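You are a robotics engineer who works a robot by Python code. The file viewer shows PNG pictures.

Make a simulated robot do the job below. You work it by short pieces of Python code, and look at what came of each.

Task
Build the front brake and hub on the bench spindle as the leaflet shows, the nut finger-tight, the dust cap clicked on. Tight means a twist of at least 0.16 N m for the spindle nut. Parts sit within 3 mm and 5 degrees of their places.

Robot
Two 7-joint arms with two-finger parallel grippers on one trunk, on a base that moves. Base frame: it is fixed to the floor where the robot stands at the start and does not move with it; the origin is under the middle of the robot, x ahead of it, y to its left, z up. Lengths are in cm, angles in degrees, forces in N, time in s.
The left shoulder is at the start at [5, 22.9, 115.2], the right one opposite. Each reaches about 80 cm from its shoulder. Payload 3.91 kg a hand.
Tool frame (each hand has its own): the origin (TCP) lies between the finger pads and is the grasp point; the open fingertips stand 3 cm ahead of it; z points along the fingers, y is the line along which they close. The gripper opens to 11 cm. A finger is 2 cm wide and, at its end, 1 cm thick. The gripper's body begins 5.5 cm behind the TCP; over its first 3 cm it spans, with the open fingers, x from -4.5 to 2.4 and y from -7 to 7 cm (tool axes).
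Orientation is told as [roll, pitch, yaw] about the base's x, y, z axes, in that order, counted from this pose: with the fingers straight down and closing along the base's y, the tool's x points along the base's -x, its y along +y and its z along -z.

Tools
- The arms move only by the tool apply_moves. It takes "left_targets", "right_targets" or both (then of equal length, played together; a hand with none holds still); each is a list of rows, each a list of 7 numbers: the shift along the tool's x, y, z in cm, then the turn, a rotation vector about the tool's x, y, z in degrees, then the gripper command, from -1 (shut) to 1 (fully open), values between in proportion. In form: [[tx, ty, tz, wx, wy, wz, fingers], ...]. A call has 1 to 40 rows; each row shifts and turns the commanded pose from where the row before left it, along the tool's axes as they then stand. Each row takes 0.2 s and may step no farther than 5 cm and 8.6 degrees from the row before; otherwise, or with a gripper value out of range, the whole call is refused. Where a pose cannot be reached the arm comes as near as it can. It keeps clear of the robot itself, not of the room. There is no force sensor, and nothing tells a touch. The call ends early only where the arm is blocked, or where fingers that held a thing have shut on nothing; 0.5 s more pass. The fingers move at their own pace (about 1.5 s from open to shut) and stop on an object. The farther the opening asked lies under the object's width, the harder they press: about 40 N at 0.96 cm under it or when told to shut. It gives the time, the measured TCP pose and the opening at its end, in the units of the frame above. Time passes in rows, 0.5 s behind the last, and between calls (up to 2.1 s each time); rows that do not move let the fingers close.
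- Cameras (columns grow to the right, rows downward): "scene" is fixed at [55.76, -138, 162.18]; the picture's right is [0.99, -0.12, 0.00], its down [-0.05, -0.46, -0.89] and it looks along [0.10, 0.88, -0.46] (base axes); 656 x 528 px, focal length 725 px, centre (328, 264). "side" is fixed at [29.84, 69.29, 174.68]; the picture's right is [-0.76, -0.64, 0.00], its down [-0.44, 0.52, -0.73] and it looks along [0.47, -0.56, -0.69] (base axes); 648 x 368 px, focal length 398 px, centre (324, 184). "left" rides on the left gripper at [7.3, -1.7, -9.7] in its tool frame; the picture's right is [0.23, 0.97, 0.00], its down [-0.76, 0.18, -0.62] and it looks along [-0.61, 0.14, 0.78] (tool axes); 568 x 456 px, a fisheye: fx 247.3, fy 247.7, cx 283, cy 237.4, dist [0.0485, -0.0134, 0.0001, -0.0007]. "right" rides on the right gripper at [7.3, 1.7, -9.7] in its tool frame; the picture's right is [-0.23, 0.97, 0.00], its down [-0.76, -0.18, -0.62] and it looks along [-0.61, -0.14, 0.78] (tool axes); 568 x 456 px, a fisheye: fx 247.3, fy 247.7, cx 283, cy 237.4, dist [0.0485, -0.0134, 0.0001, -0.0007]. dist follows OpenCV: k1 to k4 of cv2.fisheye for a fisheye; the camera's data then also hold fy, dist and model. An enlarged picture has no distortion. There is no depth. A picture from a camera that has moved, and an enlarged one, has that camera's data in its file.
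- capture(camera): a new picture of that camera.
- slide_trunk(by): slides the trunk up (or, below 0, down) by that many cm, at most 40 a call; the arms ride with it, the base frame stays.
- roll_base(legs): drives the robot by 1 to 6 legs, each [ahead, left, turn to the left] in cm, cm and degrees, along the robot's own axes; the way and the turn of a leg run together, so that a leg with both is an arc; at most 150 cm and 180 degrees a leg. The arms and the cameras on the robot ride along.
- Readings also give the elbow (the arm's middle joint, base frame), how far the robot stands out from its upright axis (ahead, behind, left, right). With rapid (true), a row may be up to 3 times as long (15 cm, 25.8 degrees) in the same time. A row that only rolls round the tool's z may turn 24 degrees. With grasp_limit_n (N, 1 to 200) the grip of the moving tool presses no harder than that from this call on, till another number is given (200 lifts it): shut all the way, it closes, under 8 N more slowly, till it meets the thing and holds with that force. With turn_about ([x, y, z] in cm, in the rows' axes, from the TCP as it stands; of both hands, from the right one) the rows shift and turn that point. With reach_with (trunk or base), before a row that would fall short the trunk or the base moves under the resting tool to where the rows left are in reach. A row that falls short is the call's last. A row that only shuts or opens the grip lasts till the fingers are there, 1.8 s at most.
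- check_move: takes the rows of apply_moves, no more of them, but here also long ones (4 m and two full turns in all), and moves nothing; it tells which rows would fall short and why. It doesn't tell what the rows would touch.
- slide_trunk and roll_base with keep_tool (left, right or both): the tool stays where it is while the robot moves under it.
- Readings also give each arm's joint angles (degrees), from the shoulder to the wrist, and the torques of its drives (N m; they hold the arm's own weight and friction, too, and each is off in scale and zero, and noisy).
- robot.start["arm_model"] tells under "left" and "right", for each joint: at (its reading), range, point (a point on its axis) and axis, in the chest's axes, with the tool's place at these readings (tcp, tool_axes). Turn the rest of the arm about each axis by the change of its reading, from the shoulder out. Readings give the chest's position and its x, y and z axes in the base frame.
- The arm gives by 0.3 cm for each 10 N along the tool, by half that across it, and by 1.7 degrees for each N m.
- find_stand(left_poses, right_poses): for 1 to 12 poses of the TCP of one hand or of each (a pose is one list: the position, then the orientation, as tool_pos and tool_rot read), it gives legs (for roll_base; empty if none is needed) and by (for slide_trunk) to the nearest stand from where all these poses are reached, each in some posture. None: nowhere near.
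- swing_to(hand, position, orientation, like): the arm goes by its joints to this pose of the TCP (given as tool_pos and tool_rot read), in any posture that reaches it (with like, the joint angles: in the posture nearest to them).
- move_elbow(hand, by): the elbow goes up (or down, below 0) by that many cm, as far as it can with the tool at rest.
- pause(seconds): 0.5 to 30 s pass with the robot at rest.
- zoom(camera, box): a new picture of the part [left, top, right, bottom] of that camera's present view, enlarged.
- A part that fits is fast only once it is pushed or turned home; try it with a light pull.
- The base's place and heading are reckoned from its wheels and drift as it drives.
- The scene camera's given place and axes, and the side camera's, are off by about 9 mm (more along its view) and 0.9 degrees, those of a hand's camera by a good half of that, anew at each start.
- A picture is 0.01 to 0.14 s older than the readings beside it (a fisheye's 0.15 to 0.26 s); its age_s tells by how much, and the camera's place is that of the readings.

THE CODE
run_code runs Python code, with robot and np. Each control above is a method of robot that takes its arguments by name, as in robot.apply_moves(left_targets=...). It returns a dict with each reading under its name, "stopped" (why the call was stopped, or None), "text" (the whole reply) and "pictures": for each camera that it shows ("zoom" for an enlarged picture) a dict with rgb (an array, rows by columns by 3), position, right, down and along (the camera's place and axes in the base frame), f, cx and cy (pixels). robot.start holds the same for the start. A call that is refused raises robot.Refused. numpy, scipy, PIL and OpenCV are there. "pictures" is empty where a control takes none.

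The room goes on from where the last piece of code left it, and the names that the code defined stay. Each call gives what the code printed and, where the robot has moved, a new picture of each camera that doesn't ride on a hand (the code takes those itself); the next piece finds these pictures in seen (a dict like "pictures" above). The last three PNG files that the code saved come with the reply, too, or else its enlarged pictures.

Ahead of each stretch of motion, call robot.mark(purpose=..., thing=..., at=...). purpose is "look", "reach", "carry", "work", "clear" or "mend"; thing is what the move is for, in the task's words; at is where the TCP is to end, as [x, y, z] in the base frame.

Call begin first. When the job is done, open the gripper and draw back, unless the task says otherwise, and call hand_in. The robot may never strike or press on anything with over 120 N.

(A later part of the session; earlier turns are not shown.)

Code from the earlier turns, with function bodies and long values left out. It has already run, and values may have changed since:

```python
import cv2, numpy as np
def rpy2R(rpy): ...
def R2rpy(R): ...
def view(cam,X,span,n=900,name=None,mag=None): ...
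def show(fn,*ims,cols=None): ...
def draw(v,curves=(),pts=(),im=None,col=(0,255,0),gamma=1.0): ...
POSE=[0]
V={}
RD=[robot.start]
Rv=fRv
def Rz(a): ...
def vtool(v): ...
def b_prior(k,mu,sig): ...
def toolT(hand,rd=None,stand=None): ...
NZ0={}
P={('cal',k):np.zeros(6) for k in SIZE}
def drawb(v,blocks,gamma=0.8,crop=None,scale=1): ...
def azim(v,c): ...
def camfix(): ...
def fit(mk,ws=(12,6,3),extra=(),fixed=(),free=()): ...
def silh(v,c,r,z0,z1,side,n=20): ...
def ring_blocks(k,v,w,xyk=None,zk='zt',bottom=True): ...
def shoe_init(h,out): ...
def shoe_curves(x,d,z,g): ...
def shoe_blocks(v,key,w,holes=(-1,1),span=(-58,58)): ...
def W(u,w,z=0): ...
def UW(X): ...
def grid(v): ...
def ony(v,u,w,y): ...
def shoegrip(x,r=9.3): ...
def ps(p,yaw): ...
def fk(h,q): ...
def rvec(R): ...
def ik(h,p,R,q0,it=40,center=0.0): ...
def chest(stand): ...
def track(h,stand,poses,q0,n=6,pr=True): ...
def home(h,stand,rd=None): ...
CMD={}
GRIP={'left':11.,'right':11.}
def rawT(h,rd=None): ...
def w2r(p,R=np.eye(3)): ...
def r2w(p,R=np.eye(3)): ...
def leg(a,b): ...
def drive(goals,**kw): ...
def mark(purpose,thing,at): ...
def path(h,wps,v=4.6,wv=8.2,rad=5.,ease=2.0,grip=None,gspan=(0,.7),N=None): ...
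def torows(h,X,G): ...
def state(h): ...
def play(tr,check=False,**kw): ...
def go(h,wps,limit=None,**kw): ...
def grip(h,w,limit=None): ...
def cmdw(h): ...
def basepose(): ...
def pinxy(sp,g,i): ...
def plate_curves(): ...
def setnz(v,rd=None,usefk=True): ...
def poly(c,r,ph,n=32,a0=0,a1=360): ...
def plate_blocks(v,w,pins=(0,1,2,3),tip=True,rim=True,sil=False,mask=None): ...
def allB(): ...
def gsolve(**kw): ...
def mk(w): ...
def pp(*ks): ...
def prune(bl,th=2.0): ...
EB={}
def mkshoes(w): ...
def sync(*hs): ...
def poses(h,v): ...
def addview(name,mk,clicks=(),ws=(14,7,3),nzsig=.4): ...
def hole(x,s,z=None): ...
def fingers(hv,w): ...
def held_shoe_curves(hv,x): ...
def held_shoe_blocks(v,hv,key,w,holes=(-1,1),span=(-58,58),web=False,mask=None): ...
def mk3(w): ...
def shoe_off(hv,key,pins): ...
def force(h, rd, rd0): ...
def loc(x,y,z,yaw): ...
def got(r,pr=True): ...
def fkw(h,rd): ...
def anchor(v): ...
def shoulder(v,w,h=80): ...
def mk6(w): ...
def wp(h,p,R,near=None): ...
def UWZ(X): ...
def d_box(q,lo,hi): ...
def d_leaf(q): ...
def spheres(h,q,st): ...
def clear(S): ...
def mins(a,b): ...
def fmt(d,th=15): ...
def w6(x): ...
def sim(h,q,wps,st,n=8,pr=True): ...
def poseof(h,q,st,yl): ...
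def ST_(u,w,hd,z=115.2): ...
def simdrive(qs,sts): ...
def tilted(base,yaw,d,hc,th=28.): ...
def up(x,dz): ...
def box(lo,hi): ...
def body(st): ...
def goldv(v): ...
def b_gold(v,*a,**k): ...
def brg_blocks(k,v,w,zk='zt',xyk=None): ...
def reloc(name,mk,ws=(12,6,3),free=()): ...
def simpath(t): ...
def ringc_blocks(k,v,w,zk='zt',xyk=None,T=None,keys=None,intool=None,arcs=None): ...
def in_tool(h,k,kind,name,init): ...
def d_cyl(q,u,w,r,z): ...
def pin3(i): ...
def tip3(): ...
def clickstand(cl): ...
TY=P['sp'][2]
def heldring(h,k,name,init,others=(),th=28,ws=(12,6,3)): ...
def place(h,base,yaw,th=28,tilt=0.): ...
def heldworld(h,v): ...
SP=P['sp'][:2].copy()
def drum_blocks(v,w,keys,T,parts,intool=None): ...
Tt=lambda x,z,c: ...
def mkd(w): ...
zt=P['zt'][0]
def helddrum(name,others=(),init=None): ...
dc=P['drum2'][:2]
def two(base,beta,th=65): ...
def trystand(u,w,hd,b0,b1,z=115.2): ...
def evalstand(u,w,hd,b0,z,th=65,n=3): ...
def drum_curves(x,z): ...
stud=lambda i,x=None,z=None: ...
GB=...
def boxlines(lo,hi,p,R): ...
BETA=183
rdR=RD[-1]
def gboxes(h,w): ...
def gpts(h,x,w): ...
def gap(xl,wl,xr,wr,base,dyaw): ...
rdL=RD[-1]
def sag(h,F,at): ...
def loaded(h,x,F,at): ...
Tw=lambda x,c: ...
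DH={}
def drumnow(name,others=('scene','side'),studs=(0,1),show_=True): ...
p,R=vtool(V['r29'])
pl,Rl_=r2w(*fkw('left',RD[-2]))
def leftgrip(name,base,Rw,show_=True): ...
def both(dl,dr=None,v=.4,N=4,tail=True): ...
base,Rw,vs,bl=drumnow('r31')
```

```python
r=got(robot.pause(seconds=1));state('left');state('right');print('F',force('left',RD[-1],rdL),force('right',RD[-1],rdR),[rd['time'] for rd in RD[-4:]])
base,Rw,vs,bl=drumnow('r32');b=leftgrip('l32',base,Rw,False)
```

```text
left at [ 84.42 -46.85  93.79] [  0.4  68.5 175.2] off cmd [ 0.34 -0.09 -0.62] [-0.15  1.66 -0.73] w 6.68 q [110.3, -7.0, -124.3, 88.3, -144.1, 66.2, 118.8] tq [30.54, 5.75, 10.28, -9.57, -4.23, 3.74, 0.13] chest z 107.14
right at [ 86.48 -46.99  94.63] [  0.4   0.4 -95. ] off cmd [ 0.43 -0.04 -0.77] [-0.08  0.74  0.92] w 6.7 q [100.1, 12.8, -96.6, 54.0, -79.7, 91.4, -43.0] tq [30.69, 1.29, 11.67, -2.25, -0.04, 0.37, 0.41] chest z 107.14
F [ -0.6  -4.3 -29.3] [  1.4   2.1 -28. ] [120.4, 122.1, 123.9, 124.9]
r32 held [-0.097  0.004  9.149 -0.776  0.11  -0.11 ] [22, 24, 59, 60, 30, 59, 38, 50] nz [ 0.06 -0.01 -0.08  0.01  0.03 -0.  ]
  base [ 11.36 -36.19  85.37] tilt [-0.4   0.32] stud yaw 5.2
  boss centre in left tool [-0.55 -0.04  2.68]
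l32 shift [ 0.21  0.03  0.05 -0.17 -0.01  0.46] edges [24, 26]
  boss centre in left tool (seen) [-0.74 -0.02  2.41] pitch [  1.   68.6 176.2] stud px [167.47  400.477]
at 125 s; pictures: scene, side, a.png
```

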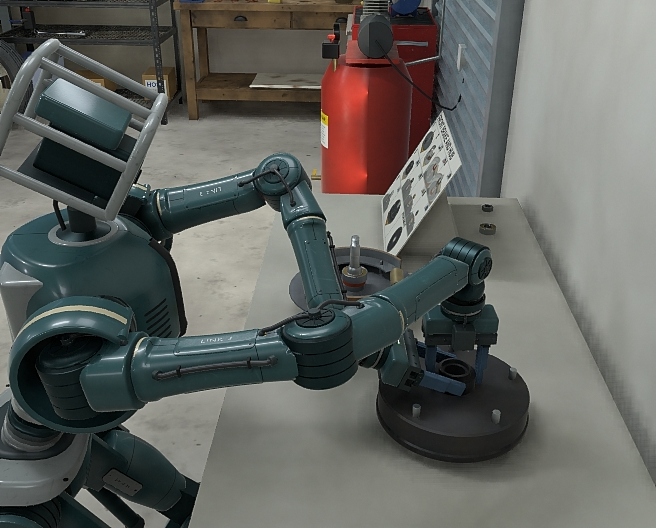

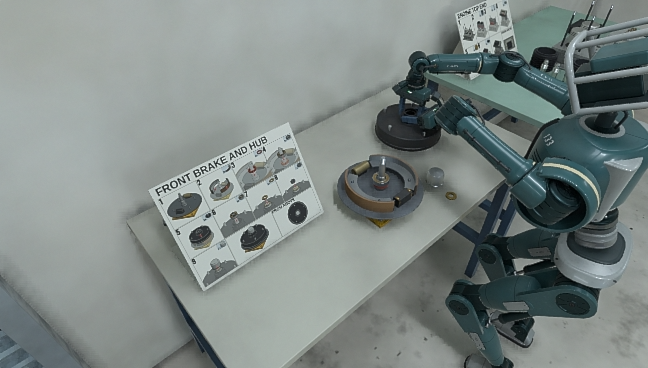

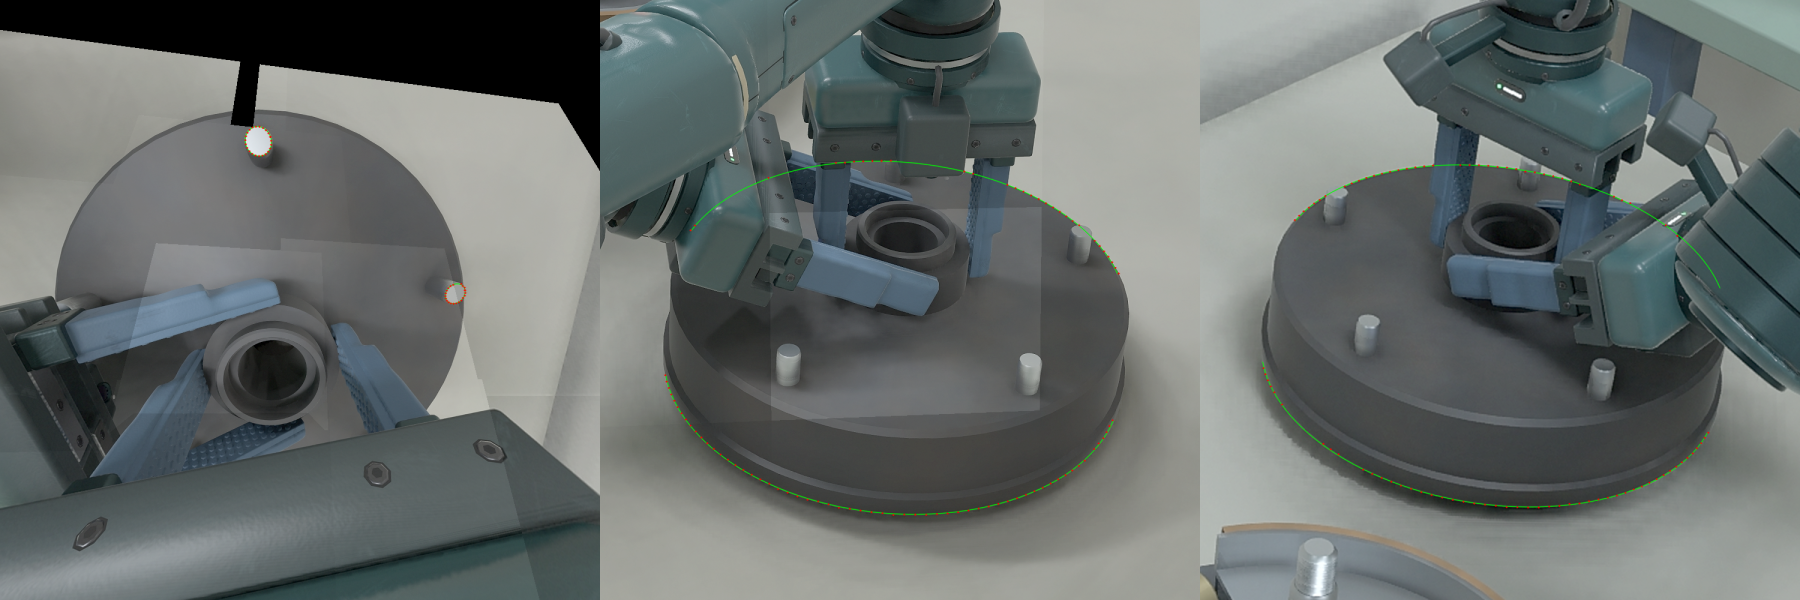

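```python
def trunk(by):
    z0=np.mean([RD[-1][h+'_tool_pos'][2] for h in CMD]);r=got(robot.slide_trunk(by=by))
    for h in CMD: CMD[h]=(CMD[h][0]+[0,0,by],CMD[h][1]);state(h)
    print('F',force('left',RD[-1],rdL),force('right',RD[-1],rdR),[rd['time'] for rd in RD[-2:]],RD[-1]['trunk travel left (down, up)']);return r
r=trunk(3)
base,Rw,vs,bl=drumnow('r33');b=leftgrip('l33',base,Rw,False)
```

```text
left at [ 84.33 -46.93  96.75] [  0.1  68.7 174.8] off cmd [ 0.25 -0.16 -0.66] [-0.06  1.46 -0.85] w 6.68 q [110.3, -7.0, -124.2, 88.3, -144.1, 66.3, 118.6] tq [28.92, 4.92, 9.43, -9.19, -3.9, 3.69, 0.15] chest z 110.31
right at [ 86.36 -47.03  97.61] [  0.5   0.3 -95. ] off cmd [ 0.31 -0.07 -0.79] [-0.19  0.65  0.92] w 6.7 q [99.1, 12.9, -94.5, 54.2, -81.8, 92.4, -42.7] tq [31.96, 0.43, 12.07, -1.57, 0.15, 0.43, 0.49] chest z 110.31
F [ -0.3  -4.5 -26.7] [  2.4   1.2 -30.2] [124.9, 126.2] [-32.2, 18.1]
r33 held [-0.066 -0.001  9.303 -0.496  0.1    0.145] [23, 24, 60, 60, 30, 58, 38, 58] nz [-0.09 -0.08 -0.12  0.01  0.01  0.  ]
  base [ 11.36 -36.23  88.21] tilt [-0.51  0.2 ] stud yaw 5.5
  boss centre in left tool [-1.02  0.1   2.52]
l33 shift [ 0.04 -0.06  0.04 -0.02  0.03  0.53] edges [23, 28]
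  boss centre in left tool (seen) [-0.97 -0.04  2.51] pitch [  0.2  68.7 175.5] stud px [164.569 403.15 ]
at 126 s; pictures: scene, side, a.png
```

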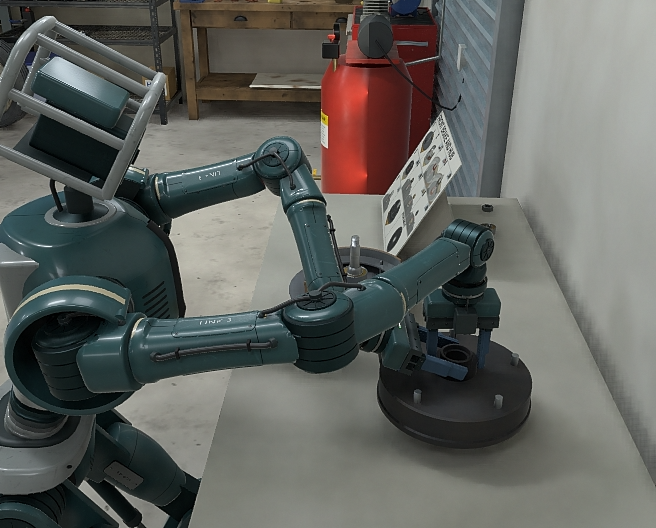

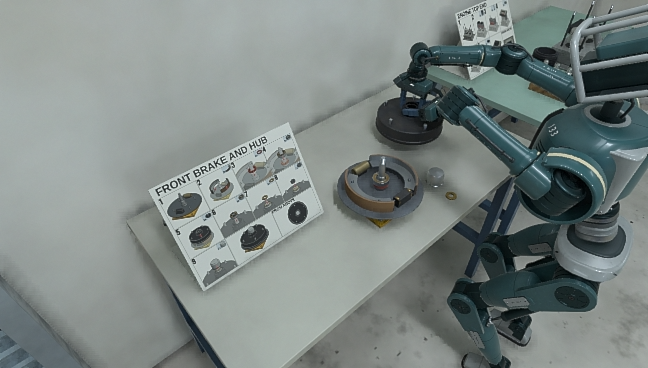

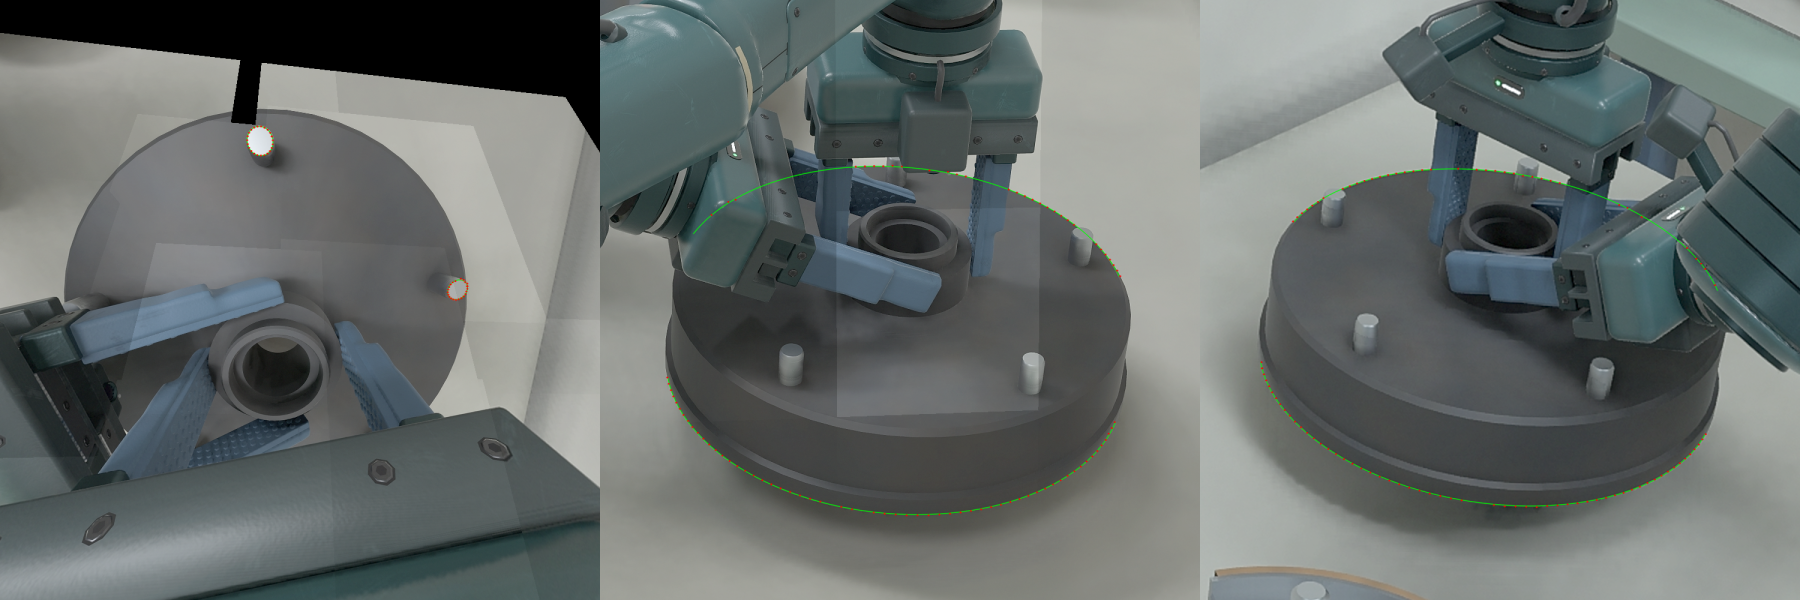

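```python
def smooth2(goal,n,tail=2,grip=None):
    s=np.arange(1,n+1)/n;s=np.r_[s*s*(3-2*s),[1]*tail]
    return {h:(cmdw(h)+np.outer(s,w6(g)-cmdw(h)),np.full(len(s),GRIP[h] if grip is None else grip)) for h,g in goal.items()}
def run2(t,**kw):
    if not play(t,check=True): raise RuntimeError('reach')
    r=play(t,**kw);print('F',force('left',RD[-1],rdL),force('right',RD[-1],rdR),RD[-1]['time'])
    if r['stopped']: raise RuntimeError('stopped')
mark('mend','brake drum with hub',[*base[:2],93.3])
l_,r_=cmdw('left'),cmdw('right')
l_+=[0,0,-4.16-1.0,0,0,0];l_[4:]=[0,68.5];r_+=[0,0,-4.16-1.1,0,0,0];r_[4:]=0
run2(smooth2({'left':l_,'right':r_},9))
base,Rw,vs,bl=drumnow('r34');b=leftgrip('l34',base,Rw,False)
```

```text
11 rows: every row is in reach
STOPPED stopped in row 6 (right hand): the held thing left the tool; the commanded pose is now the measured one
time: 127.9
left_tool_pos: [83.03, -47.97, 94.84]
left_tool_rot: [-0.8, 70.3, 172.8]
left_grip_width: 2.01
left_joint angles: [106.9, -7.9, -125.9, 86.5, -148.0, 67.1, 120.5]
left_joint torques: [16.25, 0.15, 5.21, -1.6, -0.63, 0.84, 0.09]
left_elbow: [59.91, -21.7, 117.87]
right_tool_pos: [84.83, -48.28, 96.55]
right_tool_rot: [1.3, 0.6, -96.6]
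right_grip_width: 1.84
right_joint angles: [99.2, 13.1, -97.3, 55.0, -80.2, 89.6, -42.3]
right_joint torques: [15.03, -0.67, 4.83, -0.91, 0.1, -0.26, 0.36]
right_elbow: [60.5, -66.91, 114.73]
left joints allow a turn about the tool's z of: [70.0, -70.0]
right joints allow a turn about the tool's z of: [210.0, -130.0]
trunk travel left (down, up): [-32.3, 18.0]
robot x, y, heading: [25.52, -38.44, -0.3]
stands out: [65.2, 29.5, 29.5, 34.7]
chest position: [25.38, -38.57, 110.13]
chest axes: [[1.0, -0.0042, 0.0002], [0.0042, 1.0, -0.0004], [-0.0002, 0.0004, 1.0]]
stopped in row 6 (right hand): the held thing left the tool; the commanded pose is now the measured one
left at [ 84.34 -46.62  94.84] [ -0.8  70.3 174.2] off cmd [-0.26  0.06 -0.08] [ 0.03 -0.02 -0.  ] w 2.01 q [106.9, -7.9, -125.9, 86.5, -148.0, 67.1, 120.5] tq [16.25, 0.15, 5.21, -1.6, -0.63, 0.84, 0.09] chest z 110.13
right at [ 86.14 -46.88  96.55] [  1.3   0.6 -95.2] off cmd [-0.18 -0.04 -0.12] [-0.01 -0.01 -0.05] w 1.84 q [99.2, 13.1, -97.3, 55.0, -80.2, 89.6, -42.3] tq [15.03, -0.67, 4.83, -0.91, 0.1, -0.26, 0.36] chest z 110.13
F [ 4.2 -1.5 -3.2] [-1.1 -0.8  1.4] 127.9
Traceback (most recent call last):
  File "code78", line 12, in <module>
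    run2(smooth2({'left':l_,'right':r_},9))
    ~~~~^^^^^^^^^^^^^^^^^^^^^^^^^^^^^^^^^^^
  File "code78", line 8, in run2
    if r['stopped']: raise RuntimeError('stopped')
                     ^^^^^^^^^^^^^^^^^^^^^^^^^^^^^
RuntimeError: stopped
at 128 s; pictures: scene, side
```

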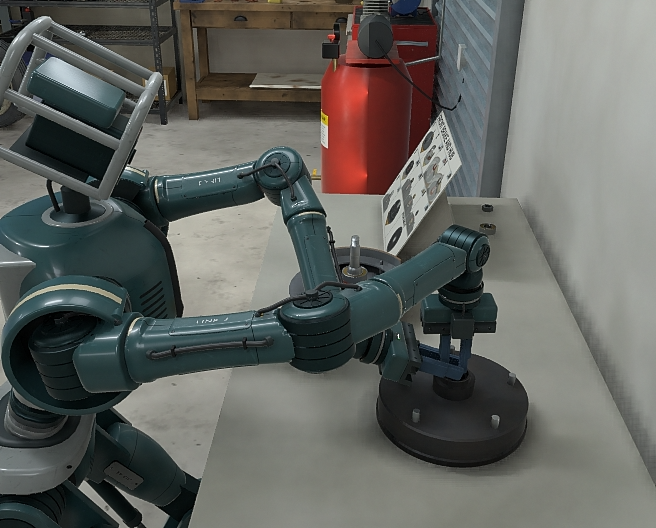

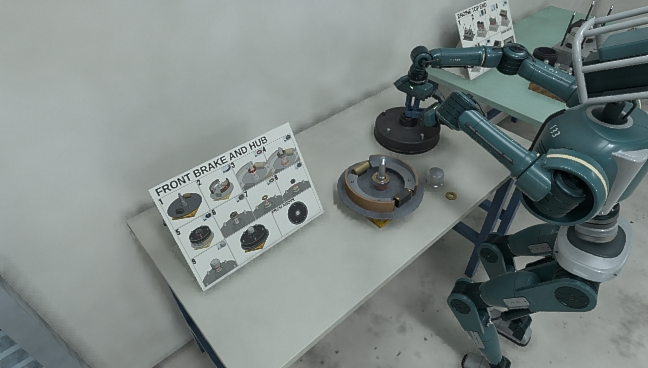

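```python
dc=SP+[11.36,-36.23]
def drum_on_table(name,init,studs=(0,1)):
    a=view('right',[*init[:2],zt+7],36,1000,name=name);setnz(a);s=view('scene',[*init[:2],zt+5],30,1000,name=name+'s');d=view('side',[*init[:2],zt+5],30,1000,name=name+'d')
    P['drum2']=np.array(init,float);o=[('dtop','far',70),('dfl','near',75)]
    fit(lambda w:drum_blocks(s,w,['drum2','zt'],Tt,o[1:])+drum_blocks(d,w,['drum2','zt'],Tt,o),ws=(25,12,6),fixed=[q for q in P if q!='drum2'],extra=[b_prior('drum2',init,[5,5,.01])])
    bl,_=fit(lambda w:drum_blocks(s,w,['drum2','zt'],Tt,o+[0,3,4])+drum_blocks(d,w,['drum2','zt'],Tt,o+[0,1]),ws=(14,8,4,3),fixed=[q for q in P if q!='drum2'])
    print('drum',P['drum2'],UW(P['drum2']),[int(q[3]['ok'].sum()) for q in bl])
    show('a.png',cv2.resize(draw(a,drum_curves(P['drum2'],zt),gamma=.6),(600,600)),drawb(s,bl,scale=.6,gamma=.6),drawb(d,bl,scale=.6,gamma=.6));return a
a=drum_on_table('r35',[*dc,5.5])
show('b.png',draw(view('scene',[*dc,zt+9],12,700,mag=8),gamma=.6),draw(view('side',[*dc,zt+9],12,700,mag=12),gamma=.6))
print([(rd['time'],rd['right_joint torques'][6],rd['left_joint torques'][6]) for rd in RD[-8:]])
```

```text
drum [ 86.611 -46.599   5.216] [ 16.862 -33.581] [29, 54, 21, 22, 21, 32, 60, 16, 22]
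[(117.1, -0.05, -0.01), (119.2, -0.02, -0.03), (120.4, 0.0, -0.02), (122.1, 0.36, 0.0), (123.9, 0.36, 0.1), (124.9, 0.41, 0.13), (126.2, 0.49, 0.15), (127.9, 0.36, 0.09)]
at 133 s; pictures: a.png, b.png
```

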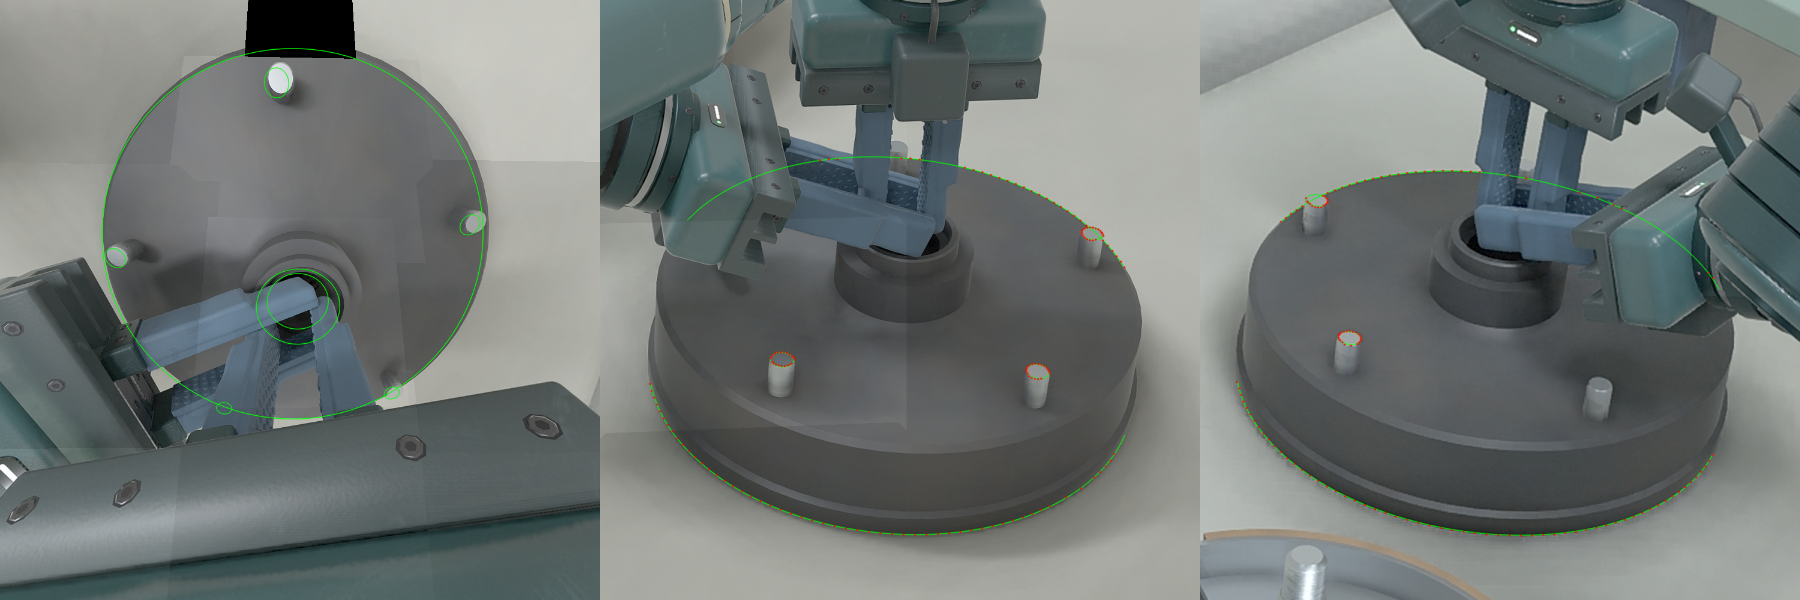

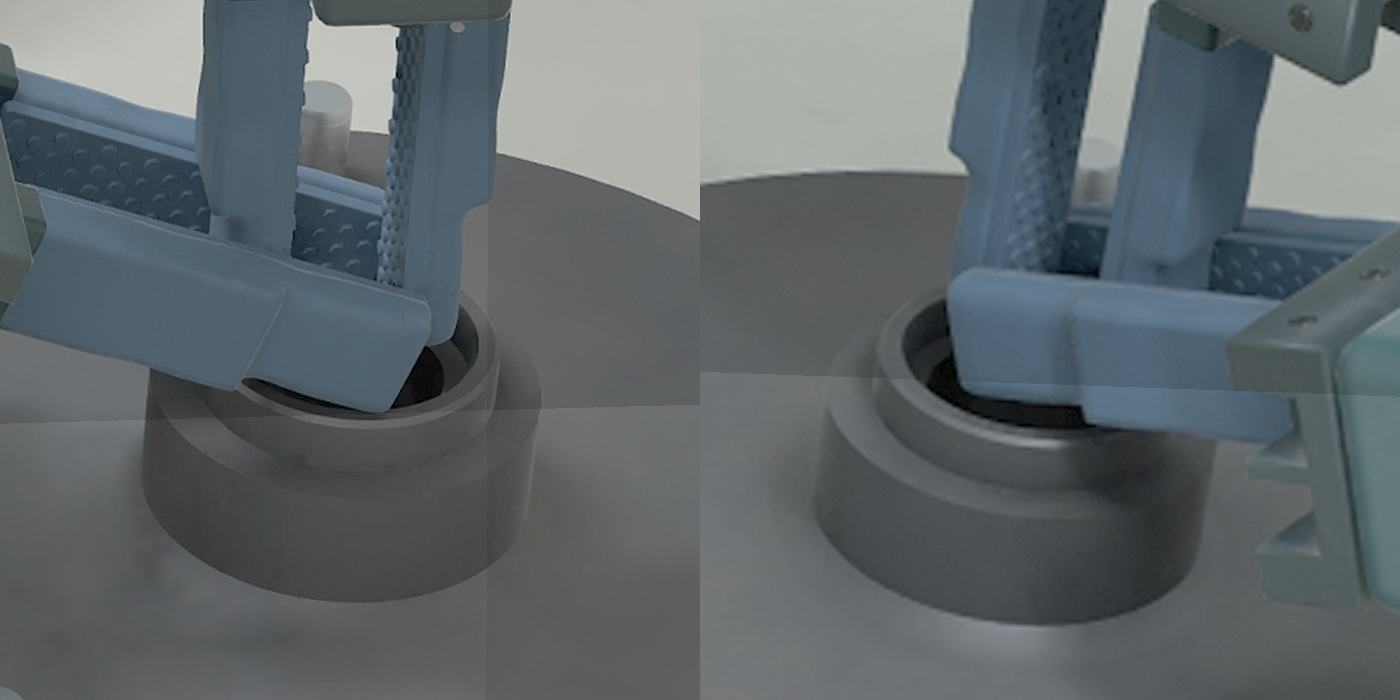

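```python
dc=P['drum2'][:2].copy();dy=P['drum2'][2]
def gap(xl,wl,xr,wr,base,dyaw):
    Rr=rpy2R([xr[4],xr[5],xr[3]]);res=[];res2=[]
    for k,pts in gpts('left',xl,wl).items():
        for k2,(lo,hi) in gboxes('right',wr).items(): res2.append((d_box((pts-xr[:3])@Rr,lo,hi).min(),k,k2))
        q=pts-base
        if not k.startswith('tip'): res.append(((q[:,2]-(5.8-.07*(np.hypot(q[:,0],q[:,1])-3.4))).min(),k,'top'))
        for i in range(5):
            s=Rz(dyaw+72*i)@[10.25,0,0];res.append((np.hypot(np.maximum(np.hypot(q[:,0]-s[0],q[:,1]-s[1])-.6,0),np.maximum(q[:,2]-7.1,0)).min(),k,'stud'))
    return [(round(float(d),2),a,b) for d,a,b in sorted(res)[:2]+sorted(res2)[:3]]
for yA_ in(dy-90,dy-126):
  for th,d in((68,-.6),(69,-.9),(70,-1.0)):
    gL=tilted([*dc,zt+5.8],dy+162,d,.05,th);gR=w6([*dc,zt+8.85,yA_]);print(round(yA_),th,d,gap(gL,6.5,gR,6.5,np.r_[dc,zt],dy))
```

```text
-85 68 -0.6 [(0.57, 'box', 'stud'), (0.66, 'box', 'top'), (0.7, 'cam', 'house'), (0.75, 'f1', 'f-1'), (0.94, 'f1', 'tip-1')]
-85 69 -0.9 [(0.47, 'box', 'top'), (0.57, 'box', 'stud'), (0.6, 'cam', 'house'), (0.75, 'f1', 'f-1'), (0.89, 'rail', 'f-1')]
-85 70 -1.0 [(0.29, 'box', 'top'), (0.57, 'box', 'stud'), (0.69, 'cam', 'house'), (0.75, 'f1', 'f-1'), (0.89, 'rail', 'f-1')]
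-121 68 -0.6 [(0.57, 'box', 'stud'), (0.66, 'box', 'top'), (0.75, 'f-1', 'f-1'), (0.83, 'cam', 'house'), (0.94, 'f-1', 'tip-1')]
-121 69 -0.9 [(0.47, 'box', 'top'), (0.57, 'box', 'stud'), (0.74, 'cam', 'house'), (0.75, 'f-1', 'f-1'), (0.89, 'rail', 'f-1')]
-121 70 -1.0 [(0.29, 'box', 'top'), (0.57, 'box', 'stud'), (0.75, 'f-1', 'f-1'), (0.82, 'cam', 'house'), (0.89, 'rail', 'f-1')]
at 133 s; pictures: none, as the robot has not moved
```

```python
import inspect
print(RD[-1]['text'][:2500])
X=np.array([*dc,zt+8])
vs=[view('scene',X,36,800,name='tmp1'),view('side',X,36,800,name='tmp2')]
a=robot.capture(camera='left')['pictures']['left']['rgb'];b=robot.capture(camera='right')['pictures']['right']['rgb']
show('a.png',*[draw(v,[],[]) for v in vs]);show('b.png',a,b)
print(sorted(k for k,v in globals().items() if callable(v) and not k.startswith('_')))
```

```text
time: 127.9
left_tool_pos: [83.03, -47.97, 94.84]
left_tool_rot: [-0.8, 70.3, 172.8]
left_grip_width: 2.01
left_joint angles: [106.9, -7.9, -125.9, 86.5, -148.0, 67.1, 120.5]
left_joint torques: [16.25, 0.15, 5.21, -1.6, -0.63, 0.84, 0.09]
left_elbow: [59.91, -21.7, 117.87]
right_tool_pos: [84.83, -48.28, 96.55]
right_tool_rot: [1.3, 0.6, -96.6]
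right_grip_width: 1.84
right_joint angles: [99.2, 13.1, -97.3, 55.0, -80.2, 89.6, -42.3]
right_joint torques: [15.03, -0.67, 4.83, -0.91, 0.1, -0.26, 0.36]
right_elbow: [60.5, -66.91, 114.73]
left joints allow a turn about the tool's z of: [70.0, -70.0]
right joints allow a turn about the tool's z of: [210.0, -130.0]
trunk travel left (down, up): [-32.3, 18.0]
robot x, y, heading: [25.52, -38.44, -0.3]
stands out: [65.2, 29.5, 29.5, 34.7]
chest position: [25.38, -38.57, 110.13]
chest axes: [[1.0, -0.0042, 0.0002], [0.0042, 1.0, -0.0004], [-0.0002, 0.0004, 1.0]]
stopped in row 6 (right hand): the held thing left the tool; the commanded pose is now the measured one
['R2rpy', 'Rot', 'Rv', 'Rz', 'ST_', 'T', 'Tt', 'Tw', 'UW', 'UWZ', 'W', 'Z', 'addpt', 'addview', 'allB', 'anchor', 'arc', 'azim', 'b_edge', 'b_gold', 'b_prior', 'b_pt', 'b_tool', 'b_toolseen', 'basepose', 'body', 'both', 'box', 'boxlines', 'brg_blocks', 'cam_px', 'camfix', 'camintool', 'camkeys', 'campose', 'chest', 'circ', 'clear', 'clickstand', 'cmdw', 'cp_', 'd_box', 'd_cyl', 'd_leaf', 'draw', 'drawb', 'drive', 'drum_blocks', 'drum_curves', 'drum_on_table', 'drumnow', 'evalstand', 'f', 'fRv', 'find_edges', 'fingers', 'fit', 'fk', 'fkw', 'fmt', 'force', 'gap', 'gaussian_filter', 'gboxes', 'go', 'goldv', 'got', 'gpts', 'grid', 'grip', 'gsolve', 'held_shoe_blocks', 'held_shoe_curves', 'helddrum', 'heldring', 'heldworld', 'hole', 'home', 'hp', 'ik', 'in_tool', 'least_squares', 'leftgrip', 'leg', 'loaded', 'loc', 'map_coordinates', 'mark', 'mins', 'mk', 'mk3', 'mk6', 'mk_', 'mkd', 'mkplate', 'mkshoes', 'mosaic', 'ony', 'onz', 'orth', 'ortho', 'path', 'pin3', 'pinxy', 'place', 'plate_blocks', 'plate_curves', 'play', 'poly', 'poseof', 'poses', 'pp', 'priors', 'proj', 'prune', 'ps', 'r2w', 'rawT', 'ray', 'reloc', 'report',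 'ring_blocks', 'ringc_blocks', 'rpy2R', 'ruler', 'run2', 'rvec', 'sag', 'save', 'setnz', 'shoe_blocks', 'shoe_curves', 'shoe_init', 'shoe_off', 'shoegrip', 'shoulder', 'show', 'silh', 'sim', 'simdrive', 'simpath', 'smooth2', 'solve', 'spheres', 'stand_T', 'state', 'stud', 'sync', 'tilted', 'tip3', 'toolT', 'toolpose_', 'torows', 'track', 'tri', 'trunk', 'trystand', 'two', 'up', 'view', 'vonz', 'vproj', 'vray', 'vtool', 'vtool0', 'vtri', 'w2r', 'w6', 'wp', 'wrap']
at 136 s; pictures: a.png, b.png
```

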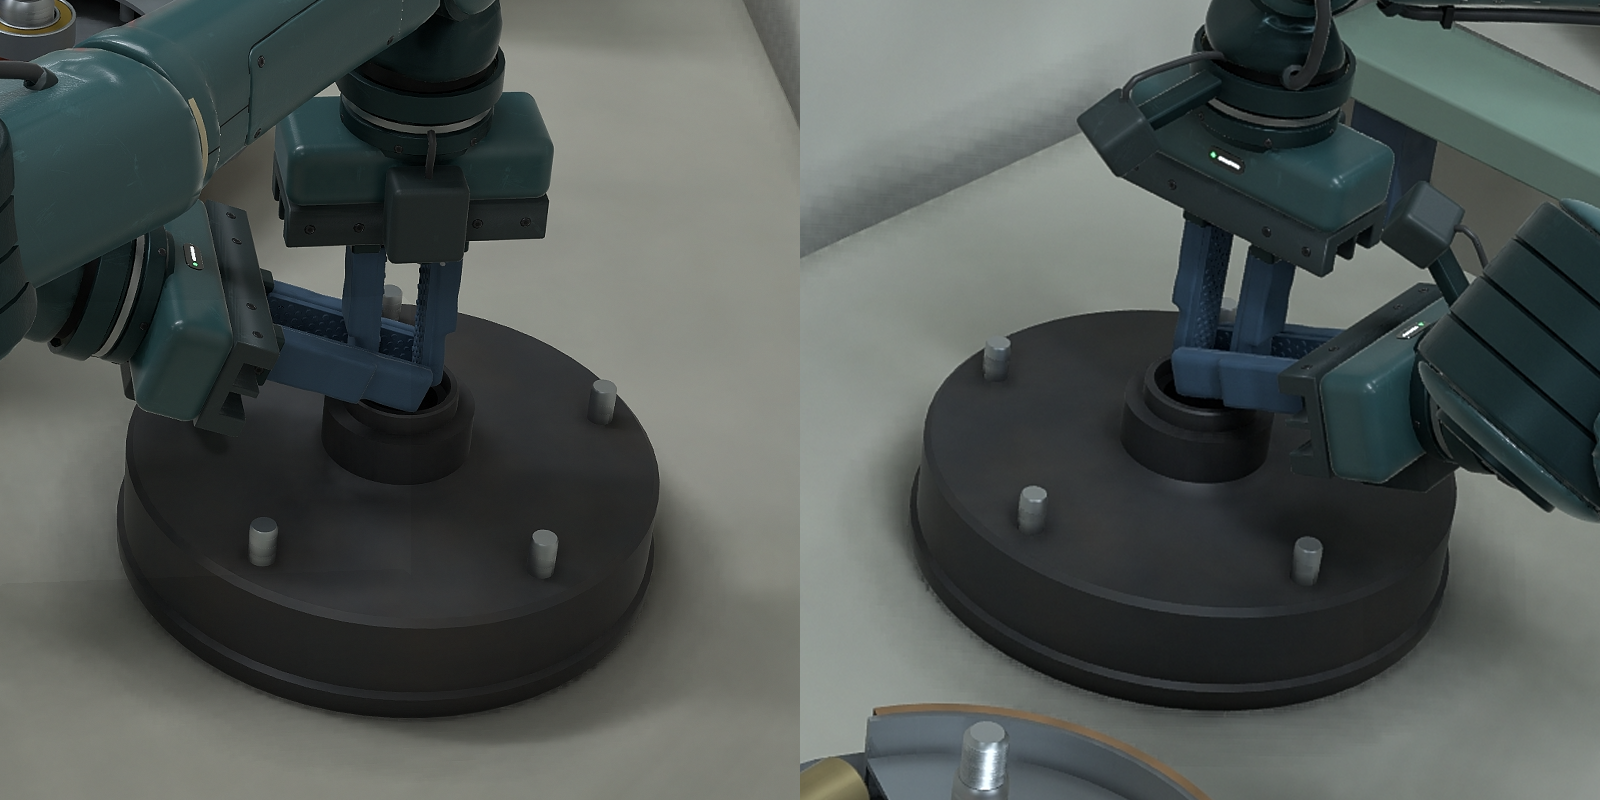

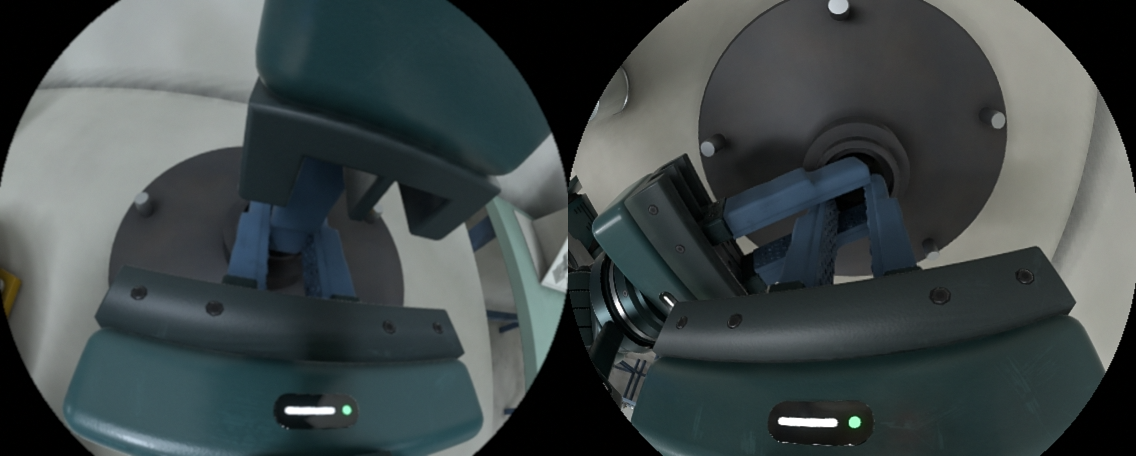

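```python
for i in range(len(RD)-22,len(RD)):
    r=RD[i]
    print(i,r['time'],'L',r['left_tool_pos'],r['left_tool_rot'],r['left_grip_width'],force('left',r,rdL),'| R',r['right_tool_pos'],r['right_tool_rot'],r['right_grip_width'],force('right',r,rdR),r['chest position'][2])
for i in range(len(RD)-8,len(RD)):
    r=RD[i];print(i,r['left_joint torques'],r['right_joint torques'])
import dis
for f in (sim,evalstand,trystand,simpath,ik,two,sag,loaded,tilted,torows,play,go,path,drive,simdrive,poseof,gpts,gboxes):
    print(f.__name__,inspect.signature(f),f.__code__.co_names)
print(robot.start['arm_model']['left'])
```

```text
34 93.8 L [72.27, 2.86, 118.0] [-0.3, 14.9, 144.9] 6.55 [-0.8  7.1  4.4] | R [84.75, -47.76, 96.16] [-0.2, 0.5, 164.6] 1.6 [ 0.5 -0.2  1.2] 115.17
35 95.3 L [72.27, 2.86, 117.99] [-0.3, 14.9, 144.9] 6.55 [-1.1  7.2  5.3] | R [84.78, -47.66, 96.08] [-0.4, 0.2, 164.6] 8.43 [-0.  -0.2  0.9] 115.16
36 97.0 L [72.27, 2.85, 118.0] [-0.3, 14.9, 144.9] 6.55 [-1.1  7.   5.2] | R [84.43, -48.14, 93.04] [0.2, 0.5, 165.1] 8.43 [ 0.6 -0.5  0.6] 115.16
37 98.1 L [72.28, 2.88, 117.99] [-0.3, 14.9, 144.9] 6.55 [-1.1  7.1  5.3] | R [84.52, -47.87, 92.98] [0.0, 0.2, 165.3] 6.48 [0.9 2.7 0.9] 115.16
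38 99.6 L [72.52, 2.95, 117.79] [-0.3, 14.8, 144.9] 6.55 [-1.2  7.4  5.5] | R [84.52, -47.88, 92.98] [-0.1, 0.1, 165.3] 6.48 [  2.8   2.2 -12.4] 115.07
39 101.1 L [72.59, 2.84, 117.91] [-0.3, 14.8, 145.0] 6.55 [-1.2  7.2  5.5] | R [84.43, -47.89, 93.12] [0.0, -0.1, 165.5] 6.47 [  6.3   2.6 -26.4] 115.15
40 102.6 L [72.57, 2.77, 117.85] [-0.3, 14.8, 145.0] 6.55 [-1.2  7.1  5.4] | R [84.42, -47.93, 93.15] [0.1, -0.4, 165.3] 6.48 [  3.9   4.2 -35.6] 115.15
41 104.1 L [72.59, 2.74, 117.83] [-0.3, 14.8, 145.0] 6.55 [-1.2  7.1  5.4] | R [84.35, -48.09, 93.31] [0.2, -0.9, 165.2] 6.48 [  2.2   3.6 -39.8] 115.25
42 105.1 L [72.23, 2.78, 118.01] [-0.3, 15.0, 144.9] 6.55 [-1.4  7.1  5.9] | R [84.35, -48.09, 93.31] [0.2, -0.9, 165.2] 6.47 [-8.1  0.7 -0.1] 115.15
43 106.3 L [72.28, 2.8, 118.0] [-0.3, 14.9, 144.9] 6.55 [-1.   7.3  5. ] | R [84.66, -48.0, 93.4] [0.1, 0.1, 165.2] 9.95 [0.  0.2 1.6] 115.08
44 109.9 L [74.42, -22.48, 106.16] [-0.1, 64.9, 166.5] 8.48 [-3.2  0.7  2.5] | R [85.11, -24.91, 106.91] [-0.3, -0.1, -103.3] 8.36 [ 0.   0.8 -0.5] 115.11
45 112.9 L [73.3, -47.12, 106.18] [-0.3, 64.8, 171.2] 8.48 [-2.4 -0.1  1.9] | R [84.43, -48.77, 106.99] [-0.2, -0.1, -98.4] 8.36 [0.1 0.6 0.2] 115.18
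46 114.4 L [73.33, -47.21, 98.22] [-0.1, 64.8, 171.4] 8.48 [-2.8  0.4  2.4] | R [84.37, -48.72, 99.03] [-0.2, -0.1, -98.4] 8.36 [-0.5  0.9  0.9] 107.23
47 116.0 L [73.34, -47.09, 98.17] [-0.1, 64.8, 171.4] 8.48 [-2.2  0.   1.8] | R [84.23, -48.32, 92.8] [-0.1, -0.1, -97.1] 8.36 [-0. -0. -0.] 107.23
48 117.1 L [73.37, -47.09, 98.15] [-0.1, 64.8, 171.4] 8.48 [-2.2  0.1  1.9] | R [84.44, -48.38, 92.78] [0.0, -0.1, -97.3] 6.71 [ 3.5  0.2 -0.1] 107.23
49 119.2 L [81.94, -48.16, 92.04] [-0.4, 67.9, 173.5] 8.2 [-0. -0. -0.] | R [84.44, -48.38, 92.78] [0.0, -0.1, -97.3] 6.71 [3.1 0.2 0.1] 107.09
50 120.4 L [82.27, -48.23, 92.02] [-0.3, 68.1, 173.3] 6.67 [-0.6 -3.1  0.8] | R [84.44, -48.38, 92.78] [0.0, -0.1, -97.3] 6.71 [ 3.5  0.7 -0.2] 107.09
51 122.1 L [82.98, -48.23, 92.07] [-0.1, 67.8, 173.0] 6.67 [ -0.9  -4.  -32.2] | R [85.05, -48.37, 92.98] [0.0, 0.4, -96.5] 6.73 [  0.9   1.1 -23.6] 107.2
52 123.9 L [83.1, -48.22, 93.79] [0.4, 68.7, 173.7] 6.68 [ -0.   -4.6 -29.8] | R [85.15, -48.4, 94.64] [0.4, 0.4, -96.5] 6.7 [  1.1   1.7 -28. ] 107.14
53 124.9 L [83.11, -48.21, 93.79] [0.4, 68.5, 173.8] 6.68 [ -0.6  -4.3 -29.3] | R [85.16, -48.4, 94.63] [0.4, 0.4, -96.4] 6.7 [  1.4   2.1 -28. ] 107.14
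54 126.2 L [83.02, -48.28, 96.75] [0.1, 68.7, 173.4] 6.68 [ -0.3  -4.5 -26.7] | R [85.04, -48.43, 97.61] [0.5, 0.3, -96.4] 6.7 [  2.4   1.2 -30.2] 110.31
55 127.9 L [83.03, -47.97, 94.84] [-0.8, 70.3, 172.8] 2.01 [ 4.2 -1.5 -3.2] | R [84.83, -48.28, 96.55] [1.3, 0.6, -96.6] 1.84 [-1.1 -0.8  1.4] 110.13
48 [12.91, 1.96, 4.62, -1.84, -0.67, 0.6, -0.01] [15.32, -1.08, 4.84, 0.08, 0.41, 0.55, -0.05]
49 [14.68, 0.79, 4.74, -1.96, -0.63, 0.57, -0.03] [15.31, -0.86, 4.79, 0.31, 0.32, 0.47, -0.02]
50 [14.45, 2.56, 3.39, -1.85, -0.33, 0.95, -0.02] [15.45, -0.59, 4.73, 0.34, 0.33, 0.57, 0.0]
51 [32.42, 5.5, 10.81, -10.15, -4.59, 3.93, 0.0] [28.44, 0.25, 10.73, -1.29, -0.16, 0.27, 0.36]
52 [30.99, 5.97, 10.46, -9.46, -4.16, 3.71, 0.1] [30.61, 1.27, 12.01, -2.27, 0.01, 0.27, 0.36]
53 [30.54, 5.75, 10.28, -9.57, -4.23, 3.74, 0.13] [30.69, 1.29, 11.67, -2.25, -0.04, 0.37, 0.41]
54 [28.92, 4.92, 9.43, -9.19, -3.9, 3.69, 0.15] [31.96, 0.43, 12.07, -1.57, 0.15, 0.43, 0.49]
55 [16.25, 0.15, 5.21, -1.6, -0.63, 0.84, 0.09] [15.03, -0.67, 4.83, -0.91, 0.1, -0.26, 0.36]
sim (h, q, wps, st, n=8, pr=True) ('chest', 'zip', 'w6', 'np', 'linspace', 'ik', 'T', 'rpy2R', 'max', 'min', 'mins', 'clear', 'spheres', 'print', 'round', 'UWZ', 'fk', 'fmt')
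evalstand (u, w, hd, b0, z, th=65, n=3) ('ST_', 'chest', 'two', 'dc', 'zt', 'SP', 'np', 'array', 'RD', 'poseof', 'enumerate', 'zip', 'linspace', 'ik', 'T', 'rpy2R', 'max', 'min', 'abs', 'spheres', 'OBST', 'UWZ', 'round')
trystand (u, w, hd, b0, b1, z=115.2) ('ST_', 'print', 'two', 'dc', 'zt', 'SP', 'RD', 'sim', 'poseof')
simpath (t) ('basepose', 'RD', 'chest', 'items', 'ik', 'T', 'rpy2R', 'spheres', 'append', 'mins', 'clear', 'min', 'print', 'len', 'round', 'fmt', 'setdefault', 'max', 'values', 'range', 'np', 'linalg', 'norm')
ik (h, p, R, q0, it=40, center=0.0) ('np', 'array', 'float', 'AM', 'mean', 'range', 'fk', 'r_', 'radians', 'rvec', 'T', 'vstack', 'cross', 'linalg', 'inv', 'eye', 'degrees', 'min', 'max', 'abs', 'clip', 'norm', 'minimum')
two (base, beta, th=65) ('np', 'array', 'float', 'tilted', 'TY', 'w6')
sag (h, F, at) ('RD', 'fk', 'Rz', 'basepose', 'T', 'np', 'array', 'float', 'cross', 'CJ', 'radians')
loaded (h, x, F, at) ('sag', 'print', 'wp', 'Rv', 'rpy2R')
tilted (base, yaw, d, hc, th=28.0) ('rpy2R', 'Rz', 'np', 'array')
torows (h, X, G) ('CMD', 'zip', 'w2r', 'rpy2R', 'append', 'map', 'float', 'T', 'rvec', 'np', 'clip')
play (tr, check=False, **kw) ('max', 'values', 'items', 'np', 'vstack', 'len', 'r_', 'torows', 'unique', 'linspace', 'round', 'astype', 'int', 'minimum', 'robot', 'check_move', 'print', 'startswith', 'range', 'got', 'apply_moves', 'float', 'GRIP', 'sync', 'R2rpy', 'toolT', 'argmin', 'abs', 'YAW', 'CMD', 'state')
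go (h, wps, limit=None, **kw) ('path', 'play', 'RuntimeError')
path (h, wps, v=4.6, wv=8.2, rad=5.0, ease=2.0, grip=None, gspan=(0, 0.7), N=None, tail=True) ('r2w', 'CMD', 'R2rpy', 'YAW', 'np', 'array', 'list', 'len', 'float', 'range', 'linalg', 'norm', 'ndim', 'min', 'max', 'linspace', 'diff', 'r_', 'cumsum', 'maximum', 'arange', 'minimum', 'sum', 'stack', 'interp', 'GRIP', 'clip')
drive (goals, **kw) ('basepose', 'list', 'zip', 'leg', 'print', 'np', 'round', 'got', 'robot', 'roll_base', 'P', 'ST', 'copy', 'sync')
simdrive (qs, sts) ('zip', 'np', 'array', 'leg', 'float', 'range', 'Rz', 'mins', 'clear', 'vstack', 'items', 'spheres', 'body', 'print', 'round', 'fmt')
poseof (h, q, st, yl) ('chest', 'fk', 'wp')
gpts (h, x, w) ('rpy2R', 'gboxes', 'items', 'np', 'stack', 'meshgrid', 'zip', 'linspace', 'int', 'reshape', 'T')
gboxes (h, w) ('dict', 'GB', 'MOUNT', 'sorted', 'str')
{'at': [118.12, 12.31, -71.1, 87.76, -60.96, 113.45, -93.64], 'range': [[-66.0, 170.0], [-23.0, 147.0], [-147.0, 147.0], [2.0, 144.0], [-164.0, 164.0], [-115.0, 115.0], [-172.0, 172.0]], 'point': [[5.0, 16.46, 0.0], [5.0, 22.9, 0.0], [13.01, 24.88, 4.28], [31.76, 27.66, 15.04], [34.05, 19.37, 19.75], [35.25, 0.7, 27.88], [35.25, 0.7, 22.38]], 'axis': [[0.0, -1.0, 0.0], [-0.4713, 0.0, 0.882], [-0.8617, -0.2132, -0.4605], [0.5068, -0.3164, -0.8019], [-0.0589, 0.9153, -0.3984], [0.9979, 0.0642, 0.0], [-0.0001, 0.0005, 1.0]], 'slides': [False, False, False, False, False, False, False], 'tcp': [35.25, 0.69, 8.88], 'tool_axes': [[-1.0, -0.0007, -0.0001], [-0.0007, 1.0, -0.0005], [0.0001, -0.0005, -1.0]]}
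at 136 s; pictures: none, as the robot has not moved
```

```python
print([k for k in V if k.startswith(('r2','l2','sd2','sc2'))])
ims=[draw(V[k],[],[],gamma=.6) for k in ('r22b','r30b')]
show('a.png',*ims)
ims=[draw(V[k],[],[],gamma=.6) for k in ('l30','l33')]
show('b.png',*ims)
p,R=toolT('right')
vs=[view('scene',p-[0,0,1],16,700,name='tmp1'),view('side',p-[0,0,1],16,700,name='tmp2'),view('right',p-[0,0,1.5],8,700,name='tmp3')]
show('c.png',*[draw(v,[],[],gamma=.6) for v in vs])
print(GB if 'GB' in globals() else '',gboxes('right',6.5))
```

```text
['l2_shoeA', 'l2_plate', 'r21', 'sc21', 'sd21', 'r22', 'r22b', 'r23', 'r23b', 'r23scene', 'r24', 'r24b', 'r24scene', 'r25', 'r25b', 'r25scene', 'r26', 'r26b', 'r26scene', 'r27', 'sc27', 'sd27', 'r28', 'l28', 'r29', 'l29']
{'rail': ([-2.4, -5.8, -7.4], [2.4, 5.8, -5.5]), 'house': ([-2.3, -5.6, -10.2], [2.3, 5.6, -7.4]), 'box': ([-4.5, -2, -10], [-2.4, 2, -6.2]), 'ring': ([-3.4, -3.4, -14], [3.4, 3.4, -10.3])} {'rail': ([-2.4, -5.8, -7.4], [2.4, 5.8, -5.5]), 'house': ([-2.3, -5.6, -10.2], [2.3, 5.6, -7.4]), 'box': ([-4.5, -2, -10], [-2.4, 2, -6.2]), 'ring': ([-3.4, -3.4, -14], [3.4, 3.4, -10.3]), 'cam': ([6.5, np.float64(0.09999999999999987), -13], [10.3, np.float64(3.3), -8.8]), 'tip-1': ([-1, -4.4, 0.2], [1, -3.25, 3]), 'f-1': ([-1.05, -4.85, -4.5], [1.05, -3.25, 0.2]), 'car-1': ([-1.3, -5.05, -7], [1.3, -3.25, -4.5]), 'tip1': ([-1, 3.25, 0.2], [1, 4.4, 3]), 'f1': ([-1.05, 3.25, -4.5], [1.05, 4.85, 0.2]), 'car1': ([-1.3, 3.25, -7], [1.3, 5.05, -4.5])}
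at 139 s; pictures: a.png, b.png
```

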